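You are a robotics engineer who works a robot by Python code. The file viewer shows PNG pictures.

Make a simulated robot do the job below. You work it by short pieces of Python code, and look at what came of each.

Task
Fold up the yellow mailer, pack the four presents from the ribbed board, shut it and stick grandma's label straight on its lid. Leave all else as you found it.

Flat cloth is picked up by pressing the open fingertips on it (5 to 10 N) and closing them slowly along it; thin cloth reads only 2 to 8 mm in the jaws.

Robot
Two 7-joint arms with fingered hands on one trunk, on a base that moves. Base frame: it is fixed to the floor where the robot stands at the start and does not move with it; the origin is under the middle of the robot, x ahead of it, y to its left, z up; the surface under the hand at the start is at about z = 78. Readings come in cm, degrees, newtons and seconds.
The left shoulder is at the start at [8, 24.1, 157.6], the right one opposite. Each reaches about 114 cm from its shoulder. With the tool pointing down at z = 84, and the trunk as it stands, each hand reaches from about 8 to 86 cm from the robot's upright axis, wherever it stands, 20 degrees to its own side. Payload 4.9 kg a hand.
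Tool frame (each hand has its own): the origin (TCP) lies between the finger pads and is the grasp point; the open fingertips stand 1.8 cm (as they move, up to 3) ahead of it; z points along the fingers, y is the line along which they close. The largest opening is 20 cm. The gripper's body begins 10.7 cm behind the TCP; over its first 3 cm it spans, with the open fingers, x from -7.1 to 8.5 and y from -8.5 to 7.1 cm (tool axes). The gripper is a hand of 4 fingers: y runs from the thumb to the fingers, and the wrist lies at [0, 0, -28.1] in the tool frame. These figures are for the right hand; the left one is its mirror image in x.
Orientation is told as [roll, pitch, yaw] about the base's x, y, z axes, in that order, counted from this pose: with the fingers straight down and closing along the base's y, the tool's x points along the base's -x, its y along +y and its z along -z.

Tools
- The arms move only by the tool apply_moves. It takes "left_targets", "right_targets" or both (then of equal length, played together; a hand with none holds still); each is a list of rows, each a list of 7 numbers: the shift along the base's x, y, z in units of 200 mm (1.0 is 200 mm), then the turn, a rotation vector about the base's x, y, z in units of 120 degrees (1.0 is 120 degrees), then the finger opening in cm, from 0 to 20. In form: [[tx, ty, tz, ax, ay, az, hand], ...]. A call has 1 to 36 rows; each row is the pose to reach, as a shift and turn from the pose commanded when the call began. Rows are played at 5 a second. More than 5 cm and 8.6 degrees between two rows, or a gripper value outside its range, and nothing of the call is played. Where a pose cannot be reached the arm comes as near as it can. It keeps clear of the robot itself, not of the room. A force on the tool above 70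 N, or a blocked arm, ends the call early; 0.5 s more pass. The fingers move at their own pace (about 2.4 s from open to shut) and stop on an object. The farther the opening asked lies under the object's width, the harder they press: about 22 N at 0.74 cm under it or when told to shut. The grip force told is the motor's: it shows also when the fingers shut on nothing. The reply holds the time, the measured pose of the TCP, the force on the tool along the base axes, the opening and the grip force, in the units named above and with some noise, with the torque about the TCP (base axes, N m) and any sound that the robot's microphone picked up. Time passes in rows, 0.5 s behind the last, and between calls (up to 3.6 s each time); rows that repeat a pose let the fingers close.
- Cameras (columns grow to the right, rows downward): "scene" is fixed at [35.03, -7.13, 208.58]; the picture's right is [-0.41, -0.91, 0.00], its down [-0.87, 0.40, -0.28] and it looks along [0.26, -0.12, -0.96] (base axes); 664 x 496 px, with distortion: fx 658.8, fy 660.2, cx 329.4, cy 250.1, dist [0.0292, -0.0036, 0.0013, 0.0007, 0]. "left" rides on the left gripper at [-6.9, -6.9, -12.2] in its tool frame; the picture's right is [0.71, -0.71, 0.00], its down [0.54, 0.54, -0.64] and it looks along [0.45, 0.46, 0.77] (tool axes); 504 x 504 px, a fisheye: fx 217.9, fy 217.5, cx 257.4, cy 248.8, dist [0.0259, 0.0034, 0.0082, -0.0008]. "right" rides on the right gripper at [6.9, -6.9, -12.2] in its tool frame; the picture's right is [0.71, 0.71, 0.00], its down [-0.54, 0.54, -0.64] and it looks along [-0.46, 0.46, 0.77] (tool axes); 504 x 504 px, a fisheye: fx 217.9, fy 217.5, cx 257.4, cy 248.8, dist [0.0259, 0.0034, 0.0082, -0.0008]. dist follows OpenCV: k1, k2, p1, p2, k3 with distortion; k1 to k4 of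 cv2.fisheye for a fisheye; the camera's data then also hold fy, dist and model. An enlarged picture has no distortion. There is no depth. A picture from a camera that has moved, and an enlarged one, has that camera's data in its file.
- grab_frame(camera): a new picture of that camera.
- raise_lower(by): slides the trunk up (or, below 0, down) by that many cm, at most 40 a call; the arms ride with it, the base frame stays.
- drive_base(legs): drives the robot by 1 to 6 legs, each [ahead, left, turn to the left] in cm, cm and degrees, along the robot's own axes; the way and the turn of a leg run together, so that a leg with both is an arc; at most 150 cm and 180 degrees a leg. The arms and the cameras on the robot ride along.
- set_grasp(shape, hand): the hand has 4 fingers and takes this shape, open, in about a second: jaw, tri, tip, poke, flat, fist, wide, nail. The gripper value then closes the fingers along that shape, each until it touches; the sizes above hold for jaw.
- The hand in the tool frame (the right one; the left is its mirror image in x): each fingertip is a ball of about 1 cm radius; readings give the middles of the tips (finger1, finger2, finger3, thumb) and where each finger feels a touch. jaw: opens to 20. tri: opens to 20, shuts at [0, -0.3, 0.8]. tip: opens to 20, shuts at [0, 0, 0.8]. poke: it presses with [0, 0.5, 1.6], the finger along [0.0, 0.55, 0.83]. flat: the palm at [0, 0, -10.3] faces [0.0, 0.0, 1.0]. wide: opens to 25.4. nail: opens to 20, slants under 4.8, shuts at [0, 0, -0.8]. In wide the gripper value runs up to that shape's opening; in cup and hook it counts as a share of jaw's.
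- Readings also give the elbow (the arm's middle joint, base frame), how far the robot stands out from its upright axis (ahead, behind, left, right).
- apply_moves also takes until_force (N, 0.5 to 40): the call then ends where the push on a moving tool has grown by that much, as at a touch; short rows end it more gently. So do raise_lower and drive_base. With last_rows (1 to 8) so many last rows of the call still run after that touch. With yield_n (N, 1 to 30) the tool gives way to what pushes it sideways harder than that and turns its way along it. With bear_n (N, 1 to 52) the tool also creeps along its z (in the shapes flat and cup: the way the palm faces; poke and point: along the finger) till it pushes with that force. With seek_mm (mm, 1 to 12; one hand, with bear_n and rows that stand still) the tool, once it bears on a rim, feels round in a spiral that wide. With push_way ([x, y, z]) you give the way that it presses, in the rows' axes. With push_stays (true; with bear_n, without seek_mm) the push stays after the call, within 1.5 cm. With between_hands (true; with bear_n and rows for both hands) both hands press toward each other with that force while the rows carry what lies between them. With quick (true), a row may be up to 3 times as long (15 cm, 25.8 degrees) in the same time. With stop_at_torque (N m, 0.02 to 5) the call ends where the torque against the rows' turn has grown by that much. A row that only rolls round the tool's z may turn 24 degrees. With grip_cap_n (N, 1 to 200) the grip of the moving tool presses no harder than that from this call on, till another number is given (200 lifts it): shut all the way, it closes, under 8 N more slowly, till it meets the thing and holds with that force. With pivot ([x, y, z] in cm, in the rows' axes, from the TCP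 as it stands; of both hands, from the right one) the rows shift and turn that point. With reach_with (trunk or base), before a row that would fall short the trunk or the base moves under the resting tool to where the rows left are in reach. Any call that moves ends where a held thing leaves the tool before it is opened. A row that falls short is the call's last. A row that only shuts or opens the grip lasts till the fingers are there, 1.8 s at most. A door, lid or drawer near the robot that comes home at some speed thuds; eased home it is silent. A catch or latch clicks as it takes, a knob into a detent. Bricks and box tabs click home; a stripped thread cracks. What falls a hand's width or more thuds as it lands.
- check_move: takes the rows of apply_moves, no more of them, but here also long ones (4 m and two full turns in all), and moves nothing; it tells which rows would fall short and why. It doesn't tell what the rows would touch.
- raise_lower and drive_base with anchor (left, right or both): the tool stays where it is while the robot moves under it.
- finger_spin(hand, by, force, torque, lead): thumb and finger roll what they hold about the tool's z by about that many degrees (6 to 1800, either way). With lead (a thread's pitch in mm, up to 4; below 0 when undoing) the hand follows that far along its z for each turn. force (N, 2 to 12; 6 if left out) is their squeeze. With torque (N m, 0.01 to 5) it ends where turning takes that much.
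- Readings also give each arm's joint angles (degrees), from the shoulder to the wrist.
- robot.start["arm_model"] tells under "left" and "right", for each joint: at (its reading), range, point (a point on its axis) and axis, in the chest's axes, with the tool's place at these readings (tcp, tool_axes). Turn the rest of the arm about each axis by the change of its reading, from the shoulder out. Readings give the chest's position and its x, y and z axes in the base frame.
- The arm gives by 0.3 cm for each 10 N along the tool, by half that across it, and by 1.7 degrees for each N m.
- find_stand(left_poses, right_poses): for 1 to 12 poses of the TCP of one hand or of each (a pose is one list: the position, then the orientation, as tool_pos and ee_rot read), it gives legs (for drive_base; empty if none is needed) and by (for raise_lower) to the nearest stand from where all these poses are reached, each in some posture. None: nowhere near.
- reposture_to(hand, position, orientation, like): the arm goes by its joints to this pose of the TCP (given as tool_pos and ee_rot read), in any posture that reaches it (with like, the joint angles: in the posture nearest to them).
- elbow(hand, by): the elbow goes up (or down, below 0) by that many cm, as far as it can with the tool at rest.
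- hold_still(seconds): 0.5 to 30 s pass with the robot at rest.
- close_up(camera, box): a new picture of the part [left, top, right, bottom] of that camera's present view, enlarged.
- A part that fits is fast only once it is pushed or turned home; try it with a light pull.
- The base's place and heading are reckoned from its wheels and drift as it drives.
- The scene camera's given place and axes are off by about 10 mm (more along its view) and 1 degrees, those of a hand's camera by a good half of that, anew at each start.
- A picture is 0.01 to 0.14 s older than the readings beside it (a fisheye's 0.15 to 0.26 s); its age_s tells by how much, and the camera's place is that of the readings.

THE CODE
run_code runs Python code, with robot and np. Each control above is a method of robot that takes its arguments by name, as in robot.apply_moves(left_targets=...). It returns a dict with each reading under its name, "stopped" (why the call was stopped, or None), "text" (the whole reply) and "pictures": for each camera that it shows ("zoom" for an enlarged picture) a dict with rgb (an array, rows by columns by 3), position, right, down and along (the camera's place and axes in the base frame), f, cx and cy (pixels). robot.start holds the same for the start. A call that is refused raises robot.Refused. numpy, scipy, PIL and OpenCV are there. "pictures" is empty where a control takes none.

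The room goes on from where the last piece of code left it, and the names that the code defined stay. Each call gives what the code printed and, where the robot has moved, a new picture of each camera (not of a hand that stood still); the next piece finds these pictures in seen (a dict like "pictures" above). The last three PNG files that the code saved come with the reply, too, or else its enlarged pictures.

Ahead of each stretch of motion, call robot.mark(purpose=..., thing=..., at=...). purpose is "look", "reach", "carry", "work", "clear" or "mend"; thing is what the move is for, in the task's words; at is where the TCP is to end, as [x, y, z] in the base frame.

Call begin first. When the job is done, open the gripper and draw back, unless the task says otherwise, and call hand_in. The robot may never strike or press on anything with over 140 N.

Request:
begin()

```text
The code runs in /workdir/runs/start0.
clock: 0.0
left_tool_pos: [55.13, 20.03, 97.84]
left_ee_rot: [0.0, 0.0, 0.0]
left_ft_force: [0.3, 0.5, 0.2]
left_moment: [0.0, 0.01, 0.01]
left_opening: 19.99
left_grasp_force: 0.0
left_shape: jaw
left_fingertips: [[-10.99, 0.04, 0.8], [0.08, 10.96, 0.79], [10.98, -0.02, 0.75], [0.03, -10.94, 0.84]]
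left_joint angles: [-2.5, 4.3, -2.6, 109.4, 0.2, -113.6, 95.1]
left_elbow: [15.35, 23.56, 113.16]
right_tool_pos: [67.63, -38.79, 100.64]
right_ee_rot: [0.0, 0.1, 0.0]
right_ft_force: [0.5, -0.1, -1.4]
right_moment: [-0.03, -0.03, 0.0]
right_opening: 19.98
right_grasp_force: 0.0
right_shape: jaw
right_fingertips: [[10.87, -0.07, 0.82], [0.02, 10.86, 0.78], [-10.87, -0.02, 0.8], [0.08, -10.99, 0.85]]
right_joint angles: [29.7, 23.8, -21.6, 88.7, 9.1, -110.6, -96.5]
right_elbow: [27.62, -33.16, 118.13]
trunk travel left (down, up): [-59.4, 24.6]
robot x, y, heading: [0.1, -0.19, 0.1]
stands out: [79.7, 30.0, 32.1, 50.8]
chest position: [0.59, -0.07, 157.65]
chest axes: [[1.0, 0.0, -0.0037], [0.0, 1.0, 0.0007], [0.0037, -0.0007, 1.0]]
at 0 s; pictures: scene, right, left
```

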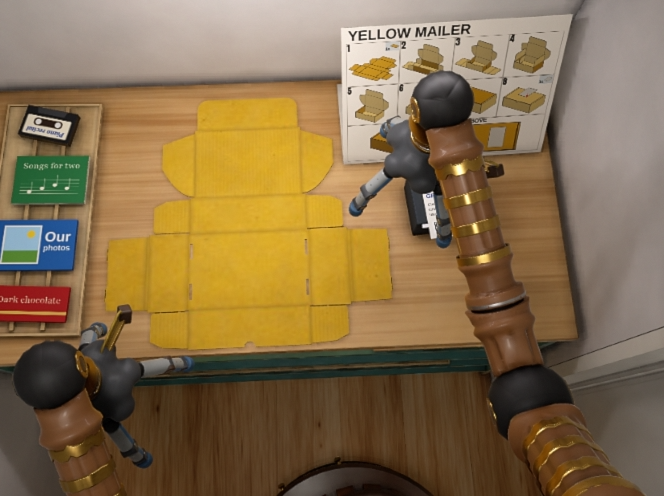

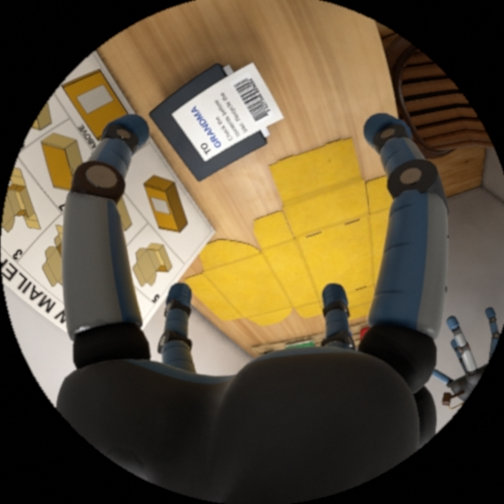

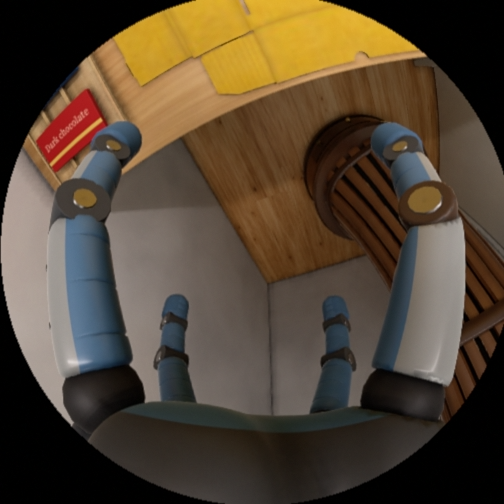

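```python
from PIL import Image
print(robot.start.keys())
for k,v in robot.start['pictures'].items():
    print(k,{a:b for a,b in v.items() if a!='rgb'})
print(robot.start['arm_model'])
r=robot.close_up(camera='scene',box=[335,10,580,170]); Image.fromarray(r['pictures']['zoom']['rgb']).save('a.png')
print({a:b for a,b in r['pictures']['zoom'].items() if a!='rgb'}, r['pictures']['zoom']['rgb'].shape)
r=robot.close_up(camera='scene',box=[90,85,410,365]); Image.fromarray(r['pictures']['zoom']['rgb']).save('b.png')
r=robot.close_up(camera='scene',box=[0,90,200,350]); Image.fromarray(r['pictures']['zoom']['rgb']).save('c.png')
```

```text
dict_keys(['stopped', 'text', 'clock', 'left_tool_pos', 'left_ee_rot', 'left_ft_force', 'left_moment', 'left_opening', 'left_grasp_force', 'left_shape', 'left_fingertips', 'left_joint angles', 'left_elbow', 'right_tool_pos', 'right_ee_rot', 'right_ft_force', 'right_moment', 'right_opening', 'right_grasp_force', 'right_shape', 'right_fingertips', 'right_joint angles', 'right_elbow', 'trunk travel left (down, up)', 'robot x, y, heading', 'stands out', 'chest position', 'chest axes', 'pictures', 'arm_model'])
scene {'position': array([ 35.03,  -7.13, 208.58]), 'right': array([-0.4147, -0.91  ,  0.    ]), 'down': array([-0.8723,  0.3976, -0.2846]), 'along': array([ 0.259 , -0.118 , -0.9586]), 'f': 658.8, 'cx': 329.4, 'cy': 250.1, 'fy': 660.2, 'dist': array([ 0.0292, -0.0036,  0.0013,  0.0007,  0.    ]), 'model': 'radial', 'age_s': 0.072}
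right {'position': array([ 60.77, -45.54, 112.79]), 'right': array([-0.7066,  0.7076,  0.0016]), 'down': array([0.5434, 0.541 , 0.6419]), 'along': array([ 0.4534,  0.4544, -0.7667]), 'f': 217.9, 'cx': 257.4, 'cy': 248.8, 'fy': 217.5, 'dist': array([ 0.0259,  0.0034,  0.0082, -0.0008]), 'model': 'fisheye', 'age_s': 0.189}
left {'position': array([ 62.08,  13.2 , 110.08]), 'right': array([-7.064e-01, -7.078e-01, -2.000e-04]), 'down': array([-0.5426,  0.5414,  0.6423]), 'along': array([-0.4545,  0.4538, -0.7665]), 'f': 217.9, 'cx': 257.4, 'cy': 248.8, 'fy': 217.5, 'dist': array([ 0.0259,  0.0034,  0.0082, -0.0008]), 'model': 'fisheye', 'age_s': 0.227}
{'left': {'at': [-2.45, 4.32, -2.57, 109.42, 0.2, -113.58, 95.09], 'range': [[-107.0, 107.0], [-66.0, 124.0], [-147.0, 147.0], [2.0, 147.0], [-164.0, 164.0], [-115.0, 115.0], [-172.0, 172.0]], 'point': [[7.38, 24.21, 11.06], [7.42, 24.2, 0.03], [8.48, 24.15, -13.35], [15.06, 23.67, -44.23], [28.76, 22.46, -42.65], [54.31, 20.18, -31.26], [54.36, 20.18, -38.26]], 'axis': [[-0.0037, 0.0007, 1.0], [-0.0428, -0.9991, 0.0005], [-0.0789, 0.0039, 0.9969], [-0.0874, -0.9962, -0.003], [-0.9103, 0.0811, -0.4059], [-0.0888, -0.996, 0.0001], [-0.0063, 0.0007, 1.0]], 'slides': [False, False, False, False, False, False, False], 'tcp': [54.49, 20.16, -59.33], 'tool_axes': [[-1.0, 0.0001, -0.0063], [0.0001, 1.0, -0.0007], [0.0063, -0.0007, -1.0]]}, 'right': {'at': [29.69, 23.79, -21.59, 88.68, 9.14, -110.58, -96.52], 'range': [[-107.0, 107.0], [-66.0, 124.0], [-147.0, 147.0], [2.0, 147.0], [-164.0, 164.0], [-115.0, 115.0], [-172.0, 172.0]], 'point': [[7.38, -23.98, 11.09], [7.42, -23.98, 0.06], [12.17, -26.67, -12.2], [27.05, -33.37, -39.23], [40.69, -35.59, -38.32], [66.73, -38.57, -28.29], [66.78, -38.58, -35.29]], 'axis': [[0.0037, -0.0007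, -1.0], [-0.4954, -0.8687, -0.0012], [0.3538, -0.2005, -0.9136], [-0.1687, -0.9744, 0.1485], [0.9279, -0.1062, 0.3575], [-0.1138, -0.9935, 0.0001], [0.0063, -0.0008, -1.0]], 'slides': [False, False, False, False, False, False, False], 'tcp': [66.91, -38.6, -56.36], 'tool_axes': [[-1.0, 0.0002, -0.0063], [0.0002, 1.0, -0.0008], [0.0063, -0.0008, -1.0]]}}
{'position': array([ 35.03,  -7.13, 208.58]), 'right': array([-0.4147, -0.91  ,  0.    ]), 'down': array([-0.8723,  0.3976, -0.2846]), 'along': array([ 0.259 , -0.118 , -0.9586]), 'f': 1794.4, 'cx': -15.1, 'cy': 679.1, 'age_s': 0.072} (498, 664, 3)
at 0 s; pictures: a.png, b.png, c.png
```

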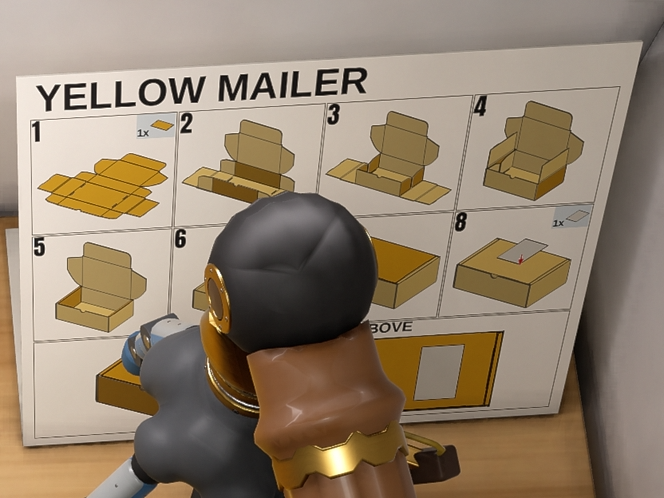

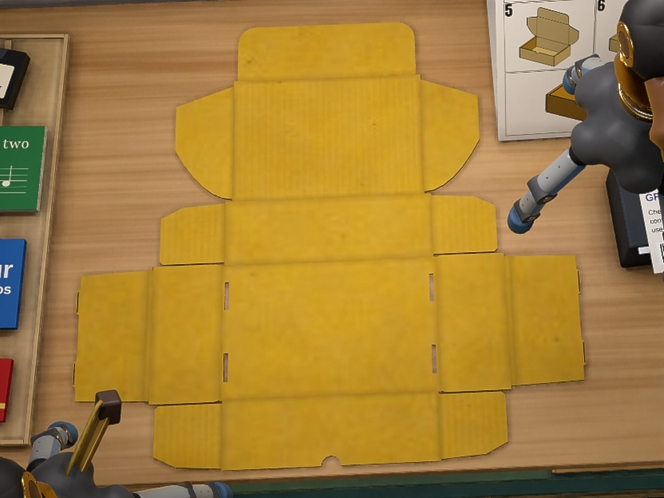

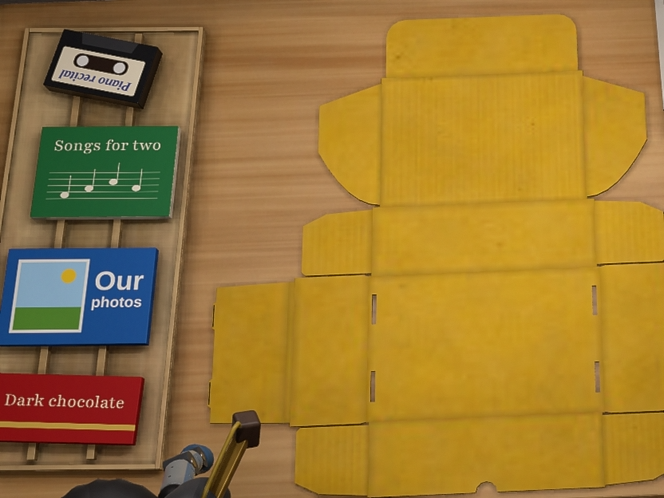

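```python
r=robot.close_up(camera='scene',box=[340,35,460,125]); Image.fromarray(r['pictures']['zoom']['rgb']).save('a.png')
r=robot.close_up(camera='scene',box=[450,28,570,118]); Image.fromarray(r['pictures']['zoom']['rgb']).save('b.png')
r=robot.close_up(camera='right',box=[0,40,240,300]); Image.fromarray(r['pictures']['zoom']['rgb']).save('c.png')
```

```text
at 0 s; pictures: a.png, b.png, c.png
```

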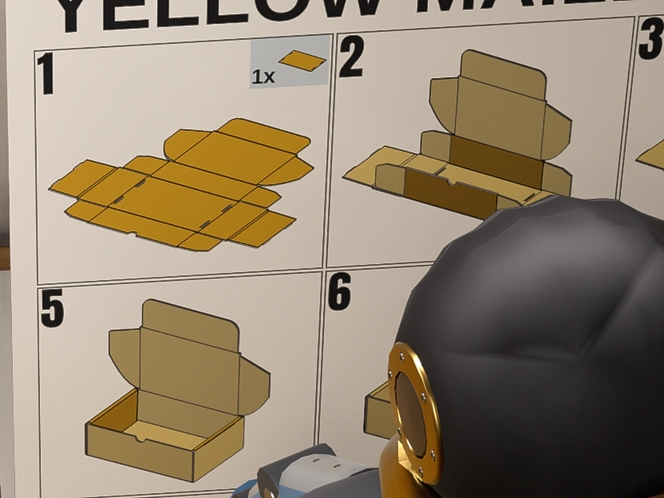

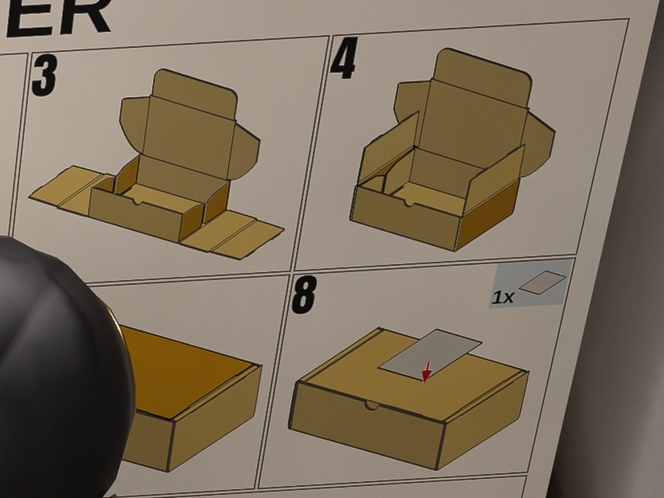

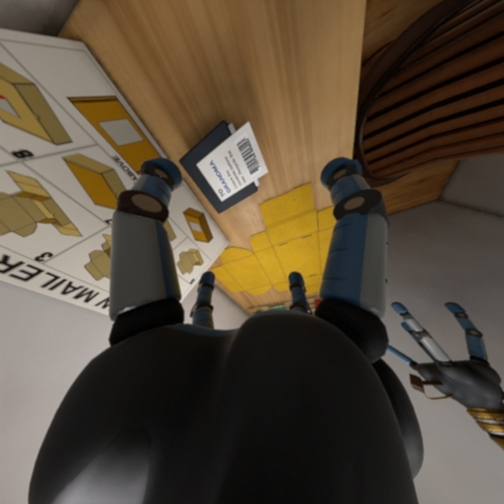

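```python
r=robot.close_up(camera='right',box=[140,50,300,200]); Image.fromarray(r['pictures']['zoom']['rgb']).save('a.png')
r=robot.close_up(camera='right',box=[190,120,400,330]); Image.fromarray(r['pictures']['zoom']['rgb']).save('b.png')
r=robot.close_up(camera='left',box=[100,0,330,170]); Image.fromarray(r['pictures']['zoom']['rgb']).save('c.png')
```

```text
at 0 s; pictures: a.png, b.png, c.png
```

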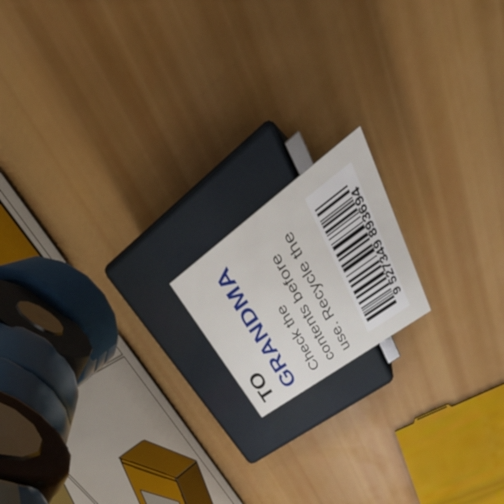

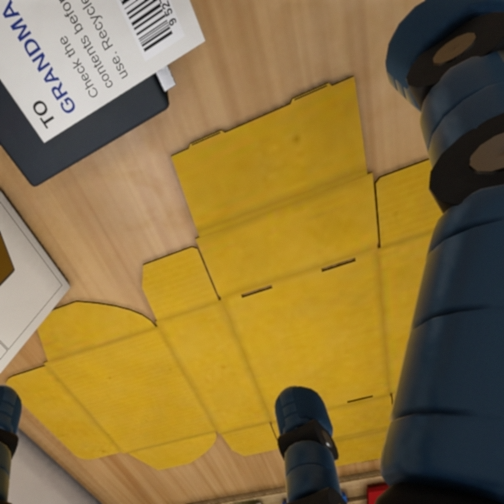

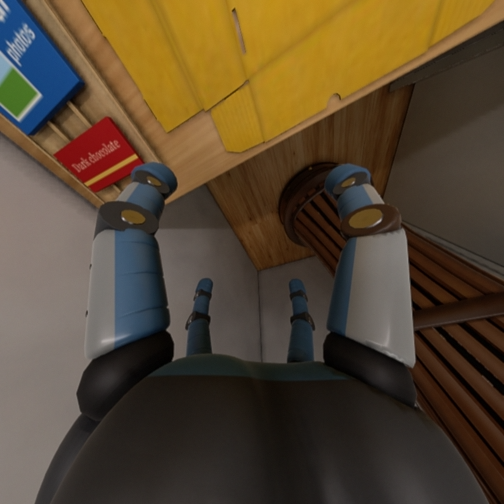

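```python
import cv2, numpy as np
from PIL import Image, ImageDraw
from scipy.spatial.transform import Rotation as Rot
np.set_printoptions(precision=2,suppress=True)
def proj(cam,P):
    P=np.asarray(P,float); sh=P.shape[:-1]; P=P.reshape(-1,3)
    d=P-np.array(cam['position'])
    x=d@np.array(cam['right']); y=d@np.array(cam['down']); z=d@np.array(cam['along'])
    f=cam['f']; fy=cam.get('fy',f); m=cam.get('model',None)
    if m=='fisheye':
        r=np.hypot(x,y); th=np.arctan2(r,z); k=cam['dist']
        td=th*(1+k[0]*th**2+k[1]*th**4+k[2]*th**6+k[3]*th**8)
        u=f*td*x/np.maximum(r,1e-9)+cam['cx']; v=fy*td*y/np.maximum(r,1e-9)+cam['cy']
    else:
        a=x/z;b=y/z
        if m=='radial':
            k1,k2,p1,p2,k3=cam['dist']; r2=a*a+b*b; s=1+k1*r2+k2*r2**2+k3*r2**3
            a,b=a*s+2*p1*a*b+p2*(r2+2*a*a), b*s+p1*(r2+2*b*b)+2*p2*a*b
        u=f*a+cam['cx']; v=fy*b+cam['cy']
        u=np.where(z>0,u,-1e4)
    return np.stack([u,v],-1).reshape(sh+(2,))
def ray(cam,uv):
    u,v=uv; f=cam['f']; fy=cam.get('fy',f); m=cam.get('model',None)
    a=(u-cam['cx'])/f; b=(v-cam['cy'])/fy
    if m=='fisheye':
        td=np.hypot(a,b); th=td; k=cam['dist']
        for _ in range(20): th=td/(1+k[0]*th**2+k[1]*th**4+k[2]*th**6+k[3]*th**8)
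        d=np.array([np.sin(th)*a/max(td,1e-9),np.sin(th)*b/max(td,1e-9),np.cos(th)])
    elif m=='radial':
        p=cv2.undistortPoints(np.array([[[a,b]]]),np.eye(3),np.array(cam['dist']))[0,0]; d=np.array([p[0],p[1],1])
    else: d=np.array([a,b,1])
    w=d[0]*np.array(cam['right'])+d[1]*np.array(cam['down'])+d[2]*np.array(cam['along'])
    return w/np.linalg.norm(w)
def onz(cam,uv,z):
    d=ray(cam,uv); p=np.array(cam['position']); return p+d*(z-p[2])/d[2]
def tri(obs):
    A=np.zeros((3,3));b=np.zeros(3)
    for cam,uv in obs:
        d=ray(cam,uv); M=np.eye(3)-np.outer(d,d); A+=M; b+=M@np.array(cam['position'])
    P=np.linalg.solve(A,b)
    res=[np.linalg.norm(np.cross(P-np.array(c['position']),ray(c,uv))) for c,uv in obs]
    return P,np.array(res)
def ortho(cam,xr,yr,z,s=10,grid=5):
    # image: up=+x, left=+y
    xs=np.arange(xr[1],xr[0],-1/s); ys=np.arange(yr[1],yr[0],-1/s)
    X,Y=np.meshgrid(xs,ys,indexing='ij'); uv=proj(cam,np.stack([X,Y,np.full_like(X,z)],-1)).astype(np.float32)
    im=cv2.remap(cam['rgb'],uv[...,0],uv[...,1],cv2.INTER_CUBIC)
    I=Image.fromarray(im); D=ImageDraw.Draw(I,'RGBA')
    if grid:
        for x in np.arange(np.ceil(xr[0]/grid)*grid,xr[1],grid):
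            v=(xr[1]-x)*s; D.line([0,v,I.width,v],fill=(0,0,255,60)); D.text((0,v),'%g'%x,fill=(255,0,0))
        for y in np.arange(np.ceil(yr[0]/grid)*grid,yr[1],grid):
            u=(yr[1]-y)*s; D.line([u,0,u,I.height],fill=(0,0,255,60)); D.text((u,0),'%g'%y,fill=(255,0,0))
    return I
P0=robot.start['pictures']
ortho(P0['scene'],(20,125),(-65,55),78,8).save('a.png')
ortho(P0['right'],(20,125),(-65,55),78,8).save('b.png')
ortho(P0['left'],(20,125),(-65,55),78,8).save('c.png')
```

```text
at 0 s; pictures: a.png, b.png, c.png
```

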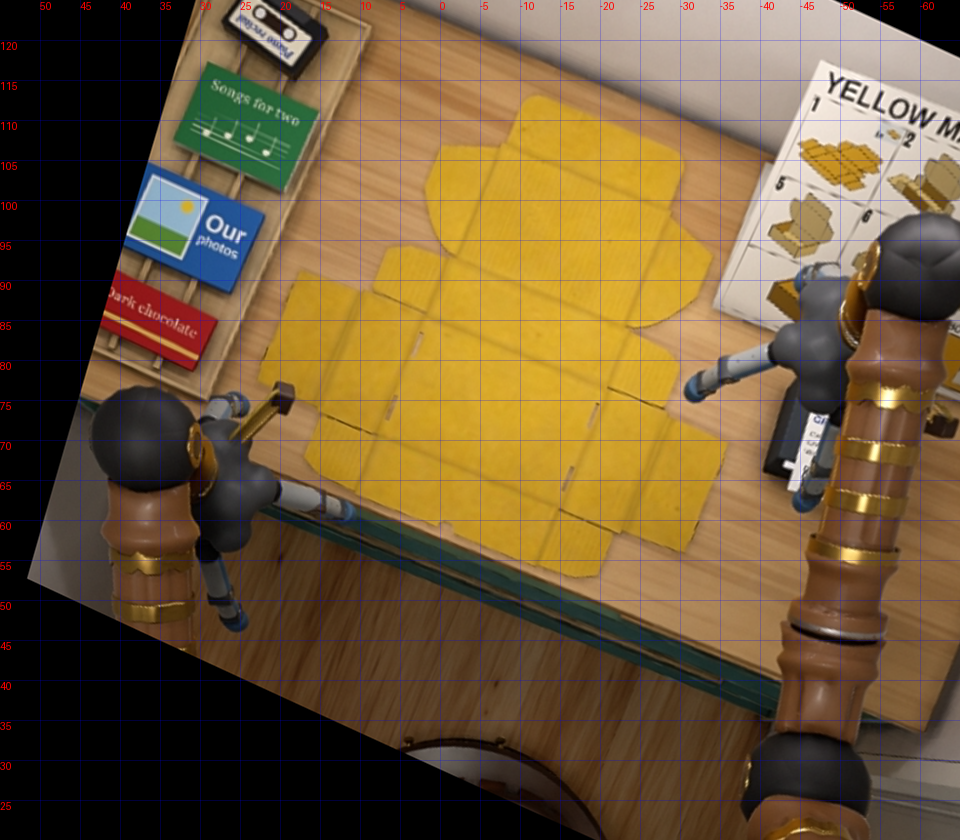

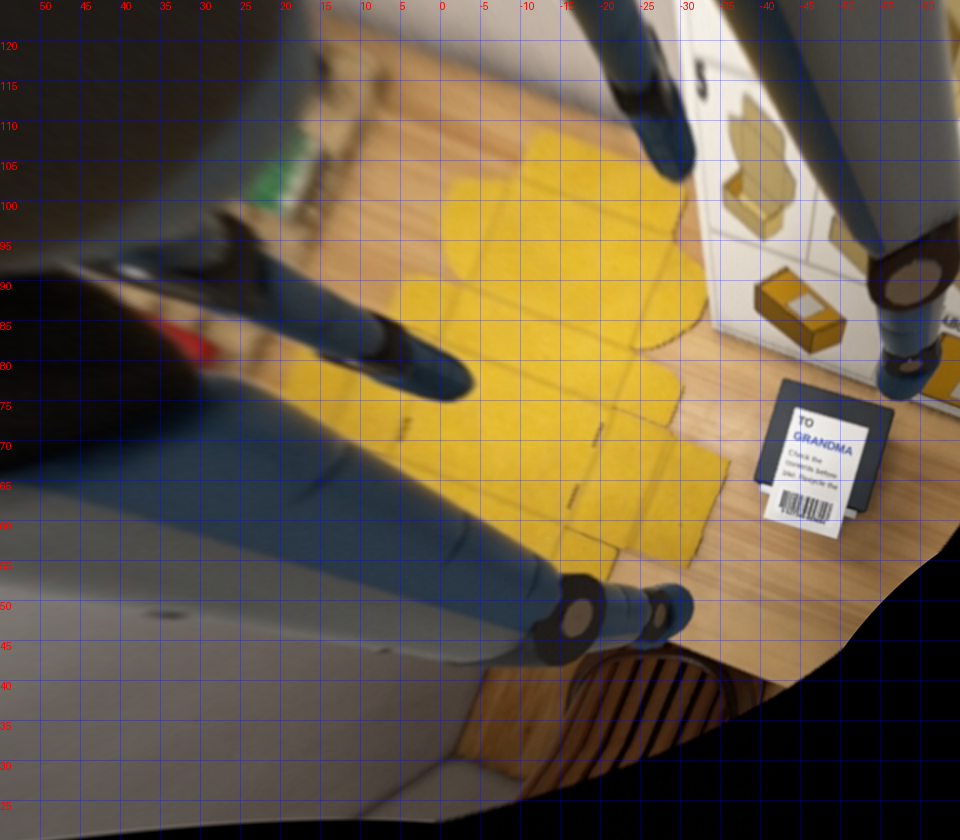

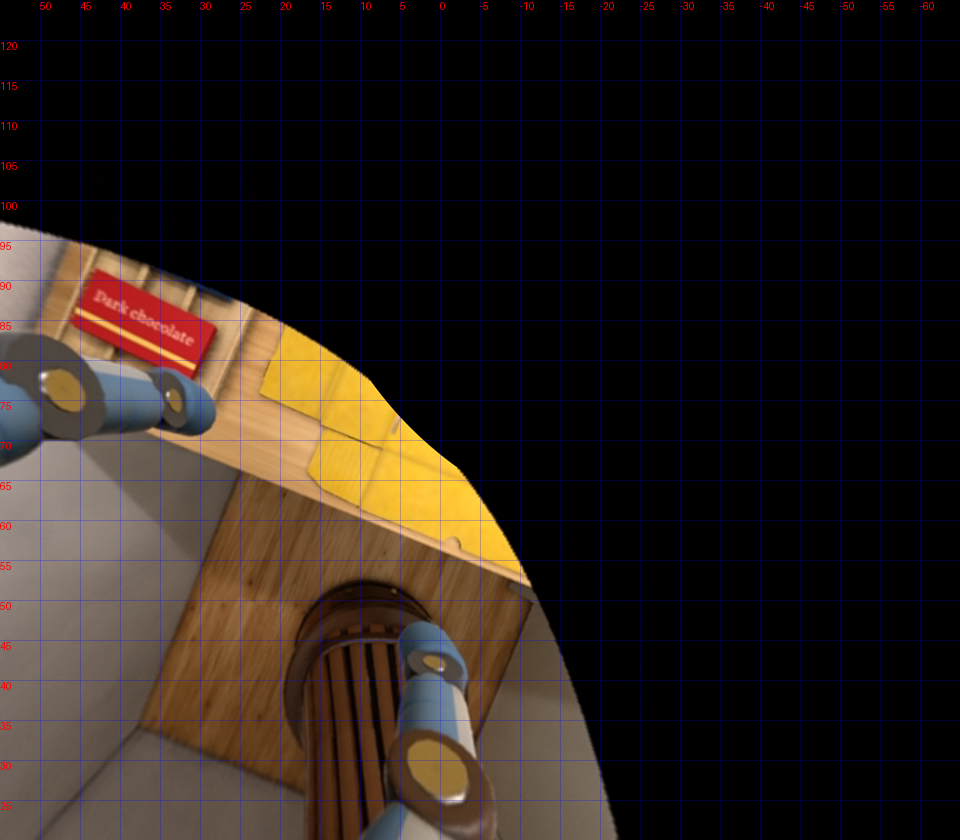

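```python
R0=np.diag([-1.,1,-1])
def Rtool(rpy): return Rot.from_euler('xyz',rpy,degrees=True).as_matrix()@R0
def tips(r,h):
    R=Rtool(r[h+'_ee_rot']); return np.array(r[h+'_tool_pos'])+np.array(r[h+'_fingertips'])@R.T
def zoom(cam,box): return robot.close_up(camera=cam,box=[int(b) for b in box])['pictures']['zoom']
def mark_img(c,pts,r=4,col=(255,0,0)):
    I=Image.fromarray(c['rgb']); D=ImageDraw.Draw(I)
    for u,v in proj(c,pts): D.ellipse([u-r,v-r,u+r,v+r],outline=col)
    return I
S=robot.start
TL=tips(S,'left');TR=tips(S,'right'); print(TL,TR); print(proj(P0['scene'],TL),proj(P0['scene'],TR))
z1=zoom('scene',[60,310,220,480]); mark_img(z1,TL).save('a.png')
z2=zoom('scene',[335,120,495,260]); mark_img(z2,TR).save('b.png')
I=Image.new('RGB',(1008,504)); I.paste(mark_img(P0['left'],TL),(0,0)); I.paste(mark_img(P0['right'],TR),(504,0)); I.save('c.png')
print(proj(z1,TL),proj(z2,TR),z1['f'],z2['f'])
```

```text
[[66.12 20.07 97.04]
 [55.05 30.99 97.05]
 [44.15 20.01 97.09]
 [55.1   9.09 97.  ]] [[ 56.76 -38.86  99.84]
 [ 67.61 -27.93  99.86]
 [ 78.5  -38.81  99.82]
 [ 67.55 -49.78  99.79]]
[[106.74 341.75]
 [ 64.49 432.13]
 [151.55 466.67]
 [191.15 374.42]] [[444.73 246.51]
 [360.41 217.14]
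 [389.14 141.76]
 [471.38 169.48]]
[[233.69  93.35]
 [111.83 356.41]
 [366.24 458.26]
 [481.26 189.71]] [[438.07 449.64]
 [138.02 345.27]
 [240.22  77.31]
 [532.62 176.06]] 1942.6 2348.3
at 0 s; pictures: a.png, b.png, c.png
```

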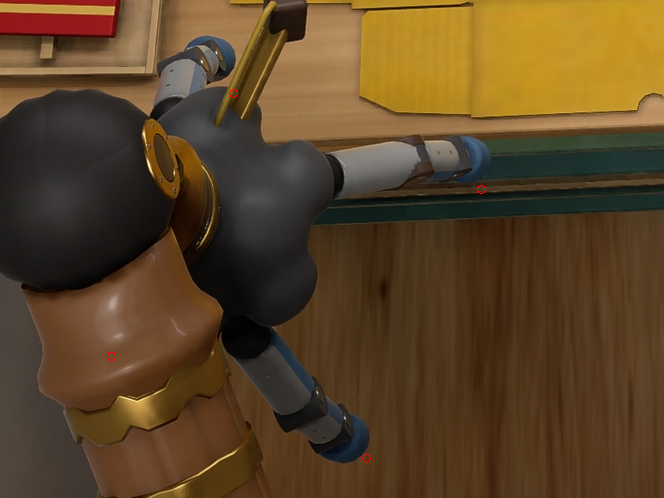

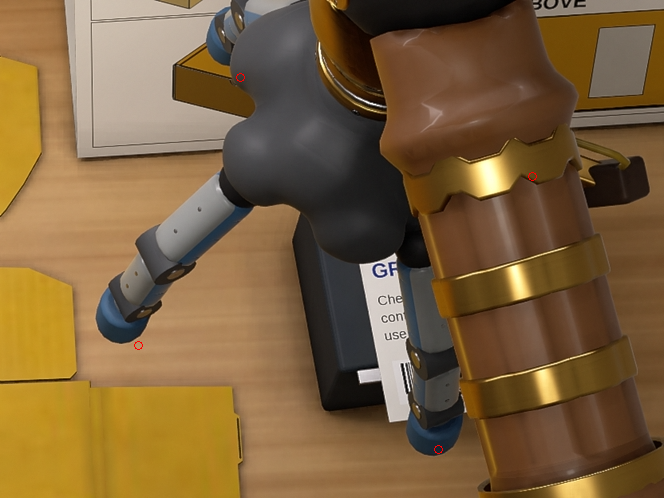

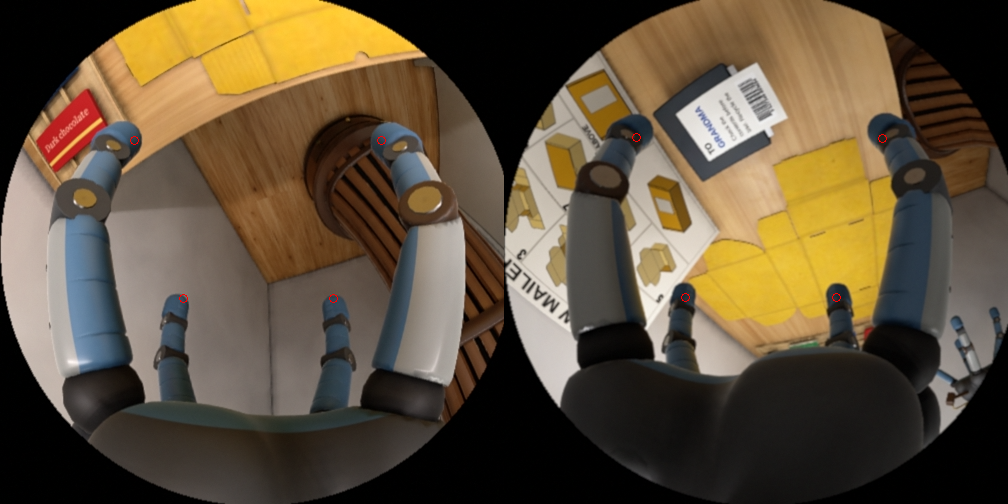

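```python
zA=zoom('scene',[100,220,220,310]); Image.fromarray(zA['rgb']).save('a.png')
zB=zoom('scene',[285,215,405,305]); Image.fromarray(zB['rgb']).save('b.png')
zC=zoom('scene',[140,280,260,370]); Image.fromarray(zC['rgb']).save('c.png')
```

```text
at 0 s; pictures: a.png, b.png, c.png
```

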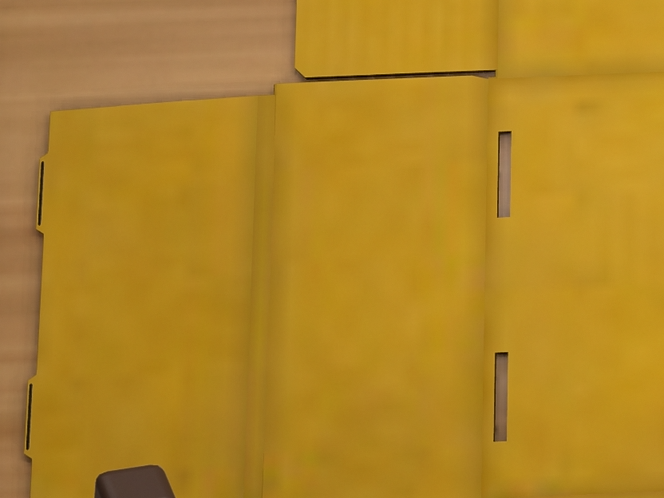

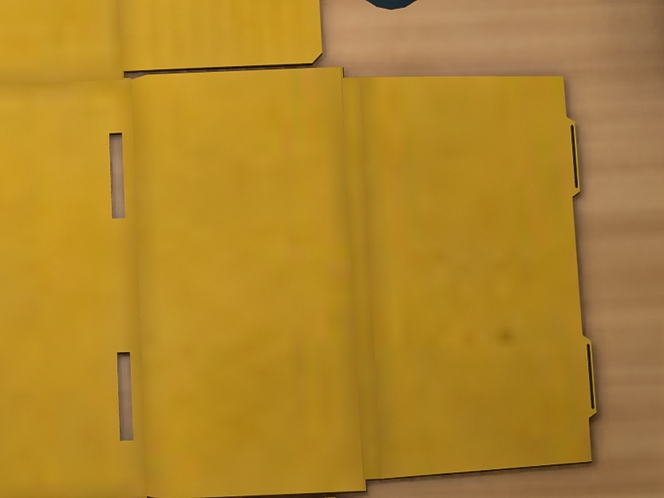

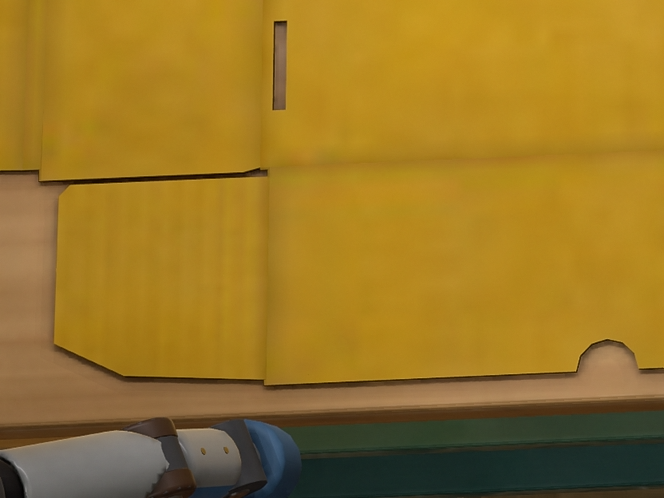

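```python
zL1=zoom('left',[190,20,290,110]); Image.fromarray(zL1['rgb']).save('a.png')
zR1=zoom('right',[260,125,380,225]); Image.fromarray(zR1['rgb']).save('b.png')
zR2=zoom('right',[175,205,305,335]); Image.fromarray(zR2['rgb']).save('c.png')
```

```text
at 0 s; pictures: a.png, b.png, c.png
```

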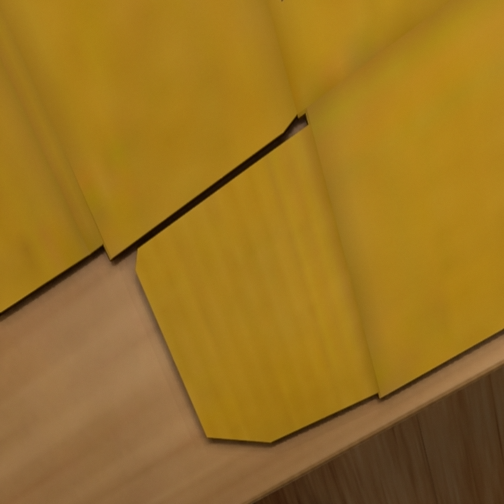

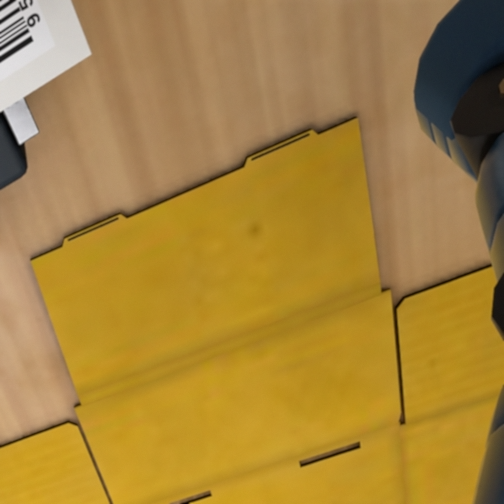

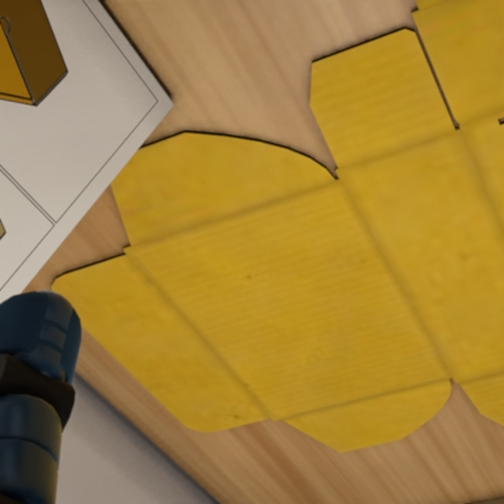

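```python
def tiles(box,cam='scene',w=120,h=90):
    out=[]
    nx=max(1,int(np.ceil((box[2]-box[0]-10)/(w-10)))); ny=max(1,int(np.ceil((box[3]-box[1]-10)/(h-10))))
    for x in np.linspace(box[0],box[2]-w,nx):
        for y in np.linspace(box[1],box[3]-h,ny):
            out.append(zoom(cam,[x,y,x+w,y+h]))
    return out
def orthoM(cams,O,ang,ur,vr,z,s=15,grid=5):
    # frame at O (xy), u axis at angle ang; up=+u, left=+v
    c,sn=np.cos(np.radians(ang)),np.sin(np.radians(ang))
    us=np.arange(ur[1],ur[0],-1/s); vs=np.arange(vr[1],vr[0],-1/s)
    U,V=np.meshgrid(us,vs,indexing='ij'); W=np.stack([O[0]+c*U-sn*V,O[1]+sn*U+c*V,np.full_like(U,z)],-1)
    im=np.zeros(U.shape+(3,),np.uint8); best=np.zeros(U.shape)
    for cam in cams:
        uv=proj(cam,W).astype(np.float32); H_,W_=cam['rgb'].shape[:2]
        sc=np.minimum(np.minimum(uv[...,0],W_-1-uv[...,0]),np.minimum(uv[...,1],H_-1-uv[...,1]))
        t=cv2.remap(cam['rgb'],uv[...,0],uv[...,1],cv2.INTER_CUBIC); m=sc>best; im[m]=t[m]; best[m]=sc[m]
    I=Image.fromarray(im); D=ImageDraw.Draw(I,'RGBA')
    if grid:
        for x in np.arange(np.ceil(ur[0]/grid)*grid,ur[1],grid):
            v=(ur[1]-x)*s; D.line([0,v,I.width,v],fill=(0,0,255,50)); D.text((0,v),'%g'%x,fill=(255,0,0))
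        for y in np.arange(np.ceil(vr[0]/grid)*grid,vr[1],grid):
            u=(vr[1]-y)*s; D.line([u,0,u,I.height],fill=(0,0,255,50)); D.text((u,0),'%g'%y,fill=(255,0,0))
    return I
T0=tiles([95,85,405,360])
sl=[onz(zA,(504.5,174),78.2),onz(zA,(501,397),78.2),onz(zB,(117,176),78.2),onz(zB,(125,396),78.2)]
sl=np.array(sl); print(sl); O=sl.mean(0); d=(sl[0]+sl[1]-sl[2]-sl[3]); ang=np.degrees(np.arctan2(d[1],d[0]))-90; print(O,ang,np.linalg.norm(d)/2)
orthoM(T0,O,ang,(-20,40),(-30,30),78.2,s=20).save('a.png')
```

```text
[[ 81.8    2.83  78.2 ]
 [ 73.91   6.01  78.2 ]
 [ 72.9  -19.09  78.2 ]
 [ 65.07 -15.94  78.2 ]]
[73.42 -6.55 78.2 ] -22.016415533651553 23.6613493997578
at 0 s; pictures: a.png
```

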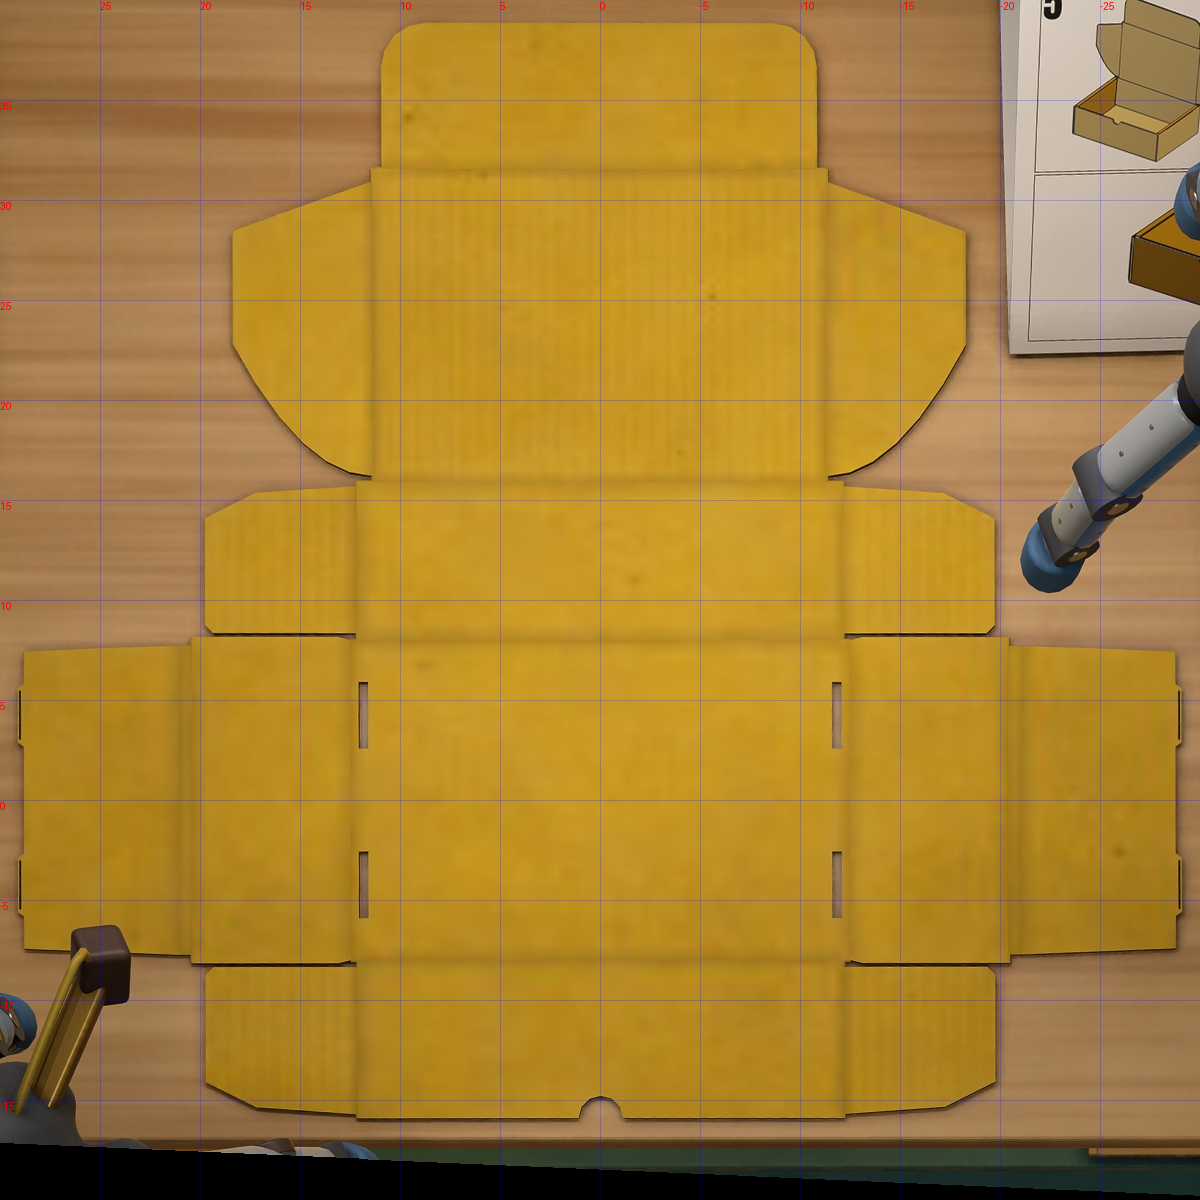

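```python
for h,pts in (('left',[(118,143),(396,143),(176,305),(335,305)]),('right',[(125,133),(383,133),(180,296),(335,296)])):
    I=Image.new('RGB',(1008,1008))
    globals()['zt_'+h]=[]
    for i,(u,v) in enumerate(pts):
        z=zoom(h,[u-42,v-42,u+42,v+42]); globals()['zt_'+h].append(z)
        I.paste(mark_img(z,tips(S,h)),((i%2)*504,(i//2)*504))
    I.save('a.png' if h=='left' else 'b.png'); print([z['f'] for z in globals()['zt_'+h]])
```

```text
[624.0, 627.6, 1020.4, 1035.9]
[629.9, 661.9, 1055.8, 1054.5]
at 0 s; pictures: a.png, b.png
```

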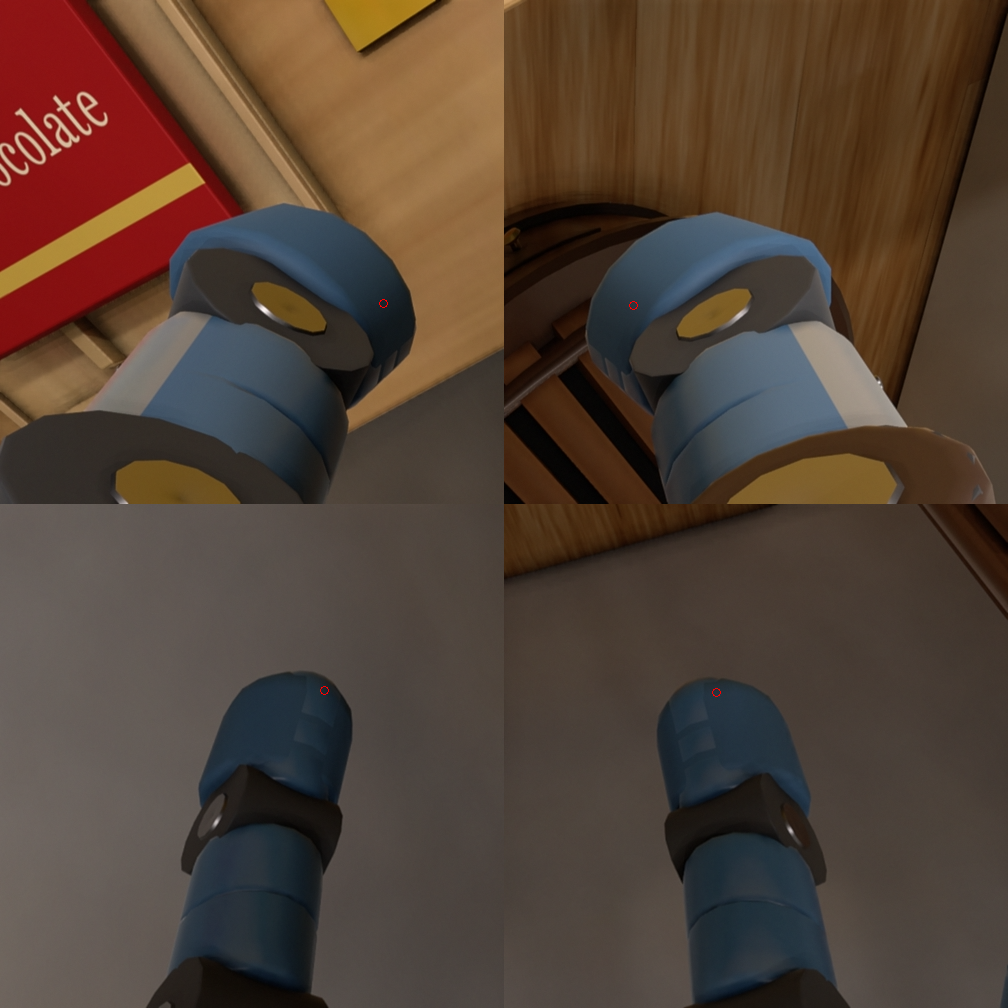

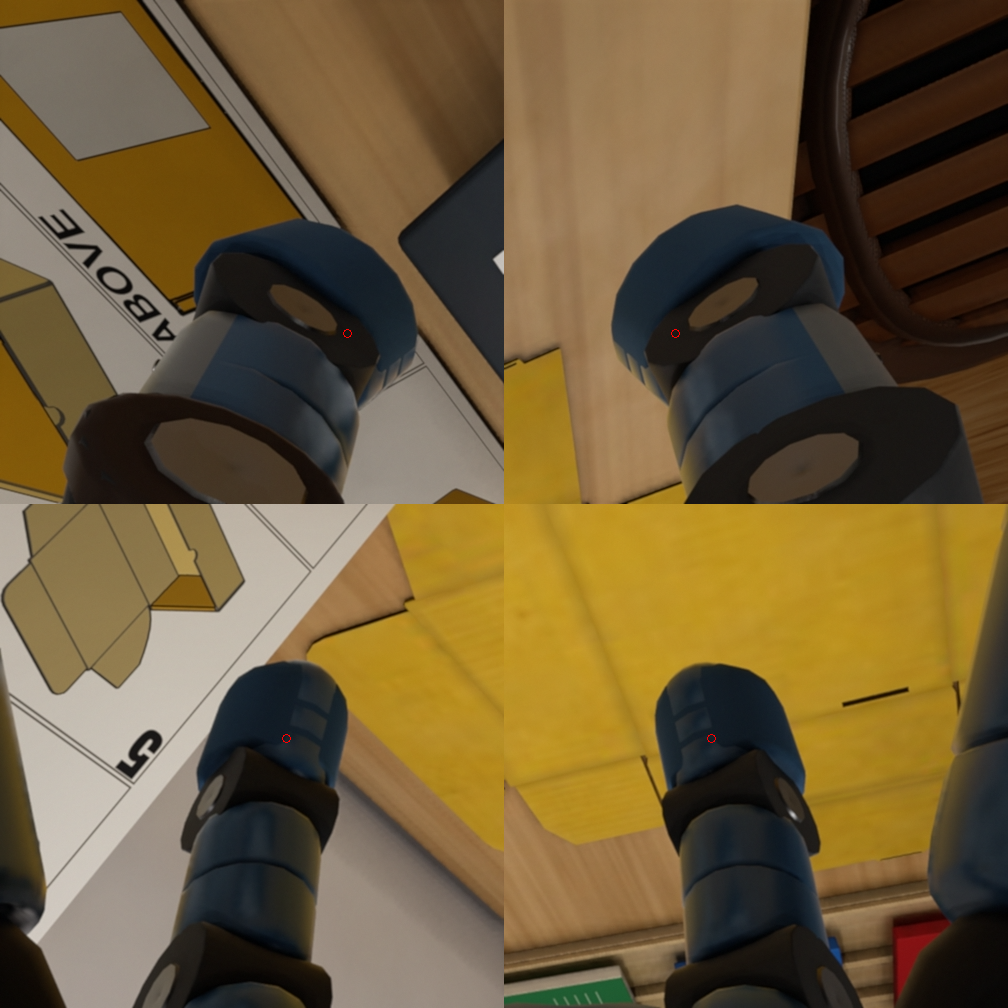

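```python
from scipy.optimize import least_squares
def corr(cam,p,ref=None):
    # p: rotvec(deg) and shift(cm), both given in axes ref (3x3 cols) -> corrected copy
    if ref is None: ref=np.eye(3)
    R=Rot.from_rotvec(ref@np.radians(p[:3])).as_matrix(); c=dict(cam)
    c['position']=np.array(cam['position'])+ref@p[3:6]
    for k in('right','down','along'): c[k]=R@np.array(cam[k])
    return c
def o2w(px,py):
    c,s=np.cos(np.radians(ang)),np.sin(np.radians(ang)); V=(600-px)/20;U=(800-py)/20
    return np.array([O[0]+c*U-s*V,O[1]+s*U+c*V,78.2])
sc=P0['scene']
def so(px,py): return ('scene',sc,proj(sc,o2w(px,py)),1.0*0.2)
RL=Rtool(S['left_ee_rot']);RR=Rtool(S['right_ee_rot'])
pts=[[so(356.5,1118),('left',zL1,(379,398),2)],[so(206.5,1081.5),('left',zL1,(208,437),2)],[so(257,1106.5),('left',zL1,(271,442),2)],[so(191.5,962.5),('left',zL1,(110,260),2)],
 [so(24.5,949),('left',zt_left[0],(359,51),2)],[so(590,1100),('left',P0['left'],(359.5,54),3)],
 [so(1175.5,947.5),('right',zR1,(358,117),2)],[so(1175.5,652),('right',zR1,(31,260),2)],[so(1010.5,962.5),('right',zR1,(391,290),2)],[so(1009.5,637),('right',zR1,(75,406),2)],
 [so(828,169),('right',zR2,(124,248),2)],[so(966,344),('right',zR2,(188,132),3)],[so(994,517),('right',zR2,(313,62),2)],[so(233,344),('right',zR2,(400,440),5)],[so(233,231),('right',zR2,(343,451),3)]]
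kn=[(TL[3],('scene',z1,(470,160),3)),(TL[2],('scene',z1,(347,442),3)),(TL[0],('scene',z1,(215,56),3)),(TR[1],('scene',z2,(120,321),3)),(TR[0],('scene',z2,(433,432),3)),
 (TL[0],('left',zt_left[0],(325,300),15)),(TL[3],('left',zt_left[1],(178,305),15)),(TL[1],('left',zt_left[2],(293,220),6)),(TL[2],('left',zt_left[3],(212,224),6)),
 (TR[3],('right',zt_right[0],(325,312),15)),(TR[0],('right',zt_right[1],(195,300),15)),(TR[2],('right',zt_right[2],(290,211),6)),(TR[1],('right',zt_right[3],(210,213),6))]
def cc(n,c,x): return corr(c,x[0:6]) if n=='scene' else corr(c,x[6:12],RL) if n=='left' else corr(c,x[12:18],RR)
def res(x):
    r=[x[0:3]/1,x[3:6]/1.2,x[6:9]/.6,x[9:12]/.6,x[12:15]/.6,x[15:18]/.6,[(x[18]-78.2)/0.7]]
    for i,ob in enumerate(pts):
        P=np.array([x[19+2*i],x[20+2*i],x[18]])
        for n,c,uv,s in ob: r.append((proj(cc(n,c,x),P)-uv)/s)
    for P,(n,c,uv,s) in kn: r.append((proj(cc(n,c,x),P)-uv)/s)
    return np.concatenate(r)
x0=np.concatenate([np.zeros(18),[78.2]]+[onz(sc,ob[0][2],78.2)[:2] for ob in pts])
f=least_squares(res,x0,loss='soft_l1'); X=f.x; print(X[:6],X[6:12],X[12:18],X[18]); print(f.fun[19:])
scc=corr(sc,X[:6]); zt=X[18]
sl=np.array([onz(corr(c,X[:6]),uv,zt) for c,uv in((zA,(504.5,174)),(zA,(501,397)),(zB,(117,176)),(zB,(125,396)))])
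O1=sl.mean(0); d=(sl[0]+sl[1]-sl[2]-sl[3]); ang1=np.degrees(np.arctan2(d[1],d[0]))-90; print(O1,ang1,np.linalg.norm(d)/2)
def w2t(P,O=O1,a=ang1):
    R=Rot.from_euler('z',a,degrees=True).as_matrix(); return (np.asarray(P)-np.array([O[0],O[1],0]))@R
for n,uv in dict(tabR=(578,338),tabRb=(545,110),cardBL=(343,163),cardBR=(543,151),back=(200,85),boardFR=(80,335),boardBR=(102,103)).items(): print(n,w2t(onz(scc,uv,78)))
rc=corr(P0['right'],X[12:18],RR)
print('card top L',(lambda t:(w2t(t[0]),t[1]))(tri([(scc,(341,28)),(rc,(98,362))])))
```

```text
[-0.15  0.92  0.72  0.55 -0.09 -0.87] [-0.1   0.15 -0.67  0.18  0.08  1.06] [-0.23 -0.66 -0.24 -0.18  0.09 -0.1 ] 77.9251229453135
[-0.04 -0.08  0.15  0.11  0.05  0.15 -0.23 -0.17  0.05  0.18 -0.26 -0.25
 -0.29  0.13  0.44 -0.39  0.19 -0.37 -0.09  0.63  0.07  0.03 -1.18 -0.09
 -0.11 -0.01 -0.06 -0.21 -0.1  -0.15  0.24 -0.32 -0.2  -0.13  0.13 -0.6
  0.19  0.06  0.03  0.71  0.06 -0.09  0.33  0.04 -0.07  0.11 -0.56 -0.06
  0.09  0.22 -0.44  0.52  0.   -0.04  0.4  -0.19  0.01  0.07 -0.4   0.41
 -1.51  1.68 -0.21 -2.88  0.54  2.84  3.93 -0.43 -0.15 -0.81  0.64 -0.45
 -1.2   0.2  -0.06 -0.17  0.37  0.37  1.7  -0.31 -0.72  0.77 -0.1  -0.3
  0.14  0.25]
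[71.53 -6.54 77.93] -21.166461136288348 23.42387792399798
tabR [-16.75 -64.52  78.  ]
tabRb [ 32.81 -64.7   78.  ]
cardBL [ 22.3  -20.21  78.  ]
cardBR [ 23.23 -63.01  78.  ]
back [41.98 10.19 78.  ]
boardFR [-11.86  33.18  78.  ]
boardBR [38.42 31.3  78.  ]
card top L (array([ 38.26, -21.22, 104.5 ]), array([1.72, 1.72]))
at 0 s; pictures: none, as the robot has not moved
```

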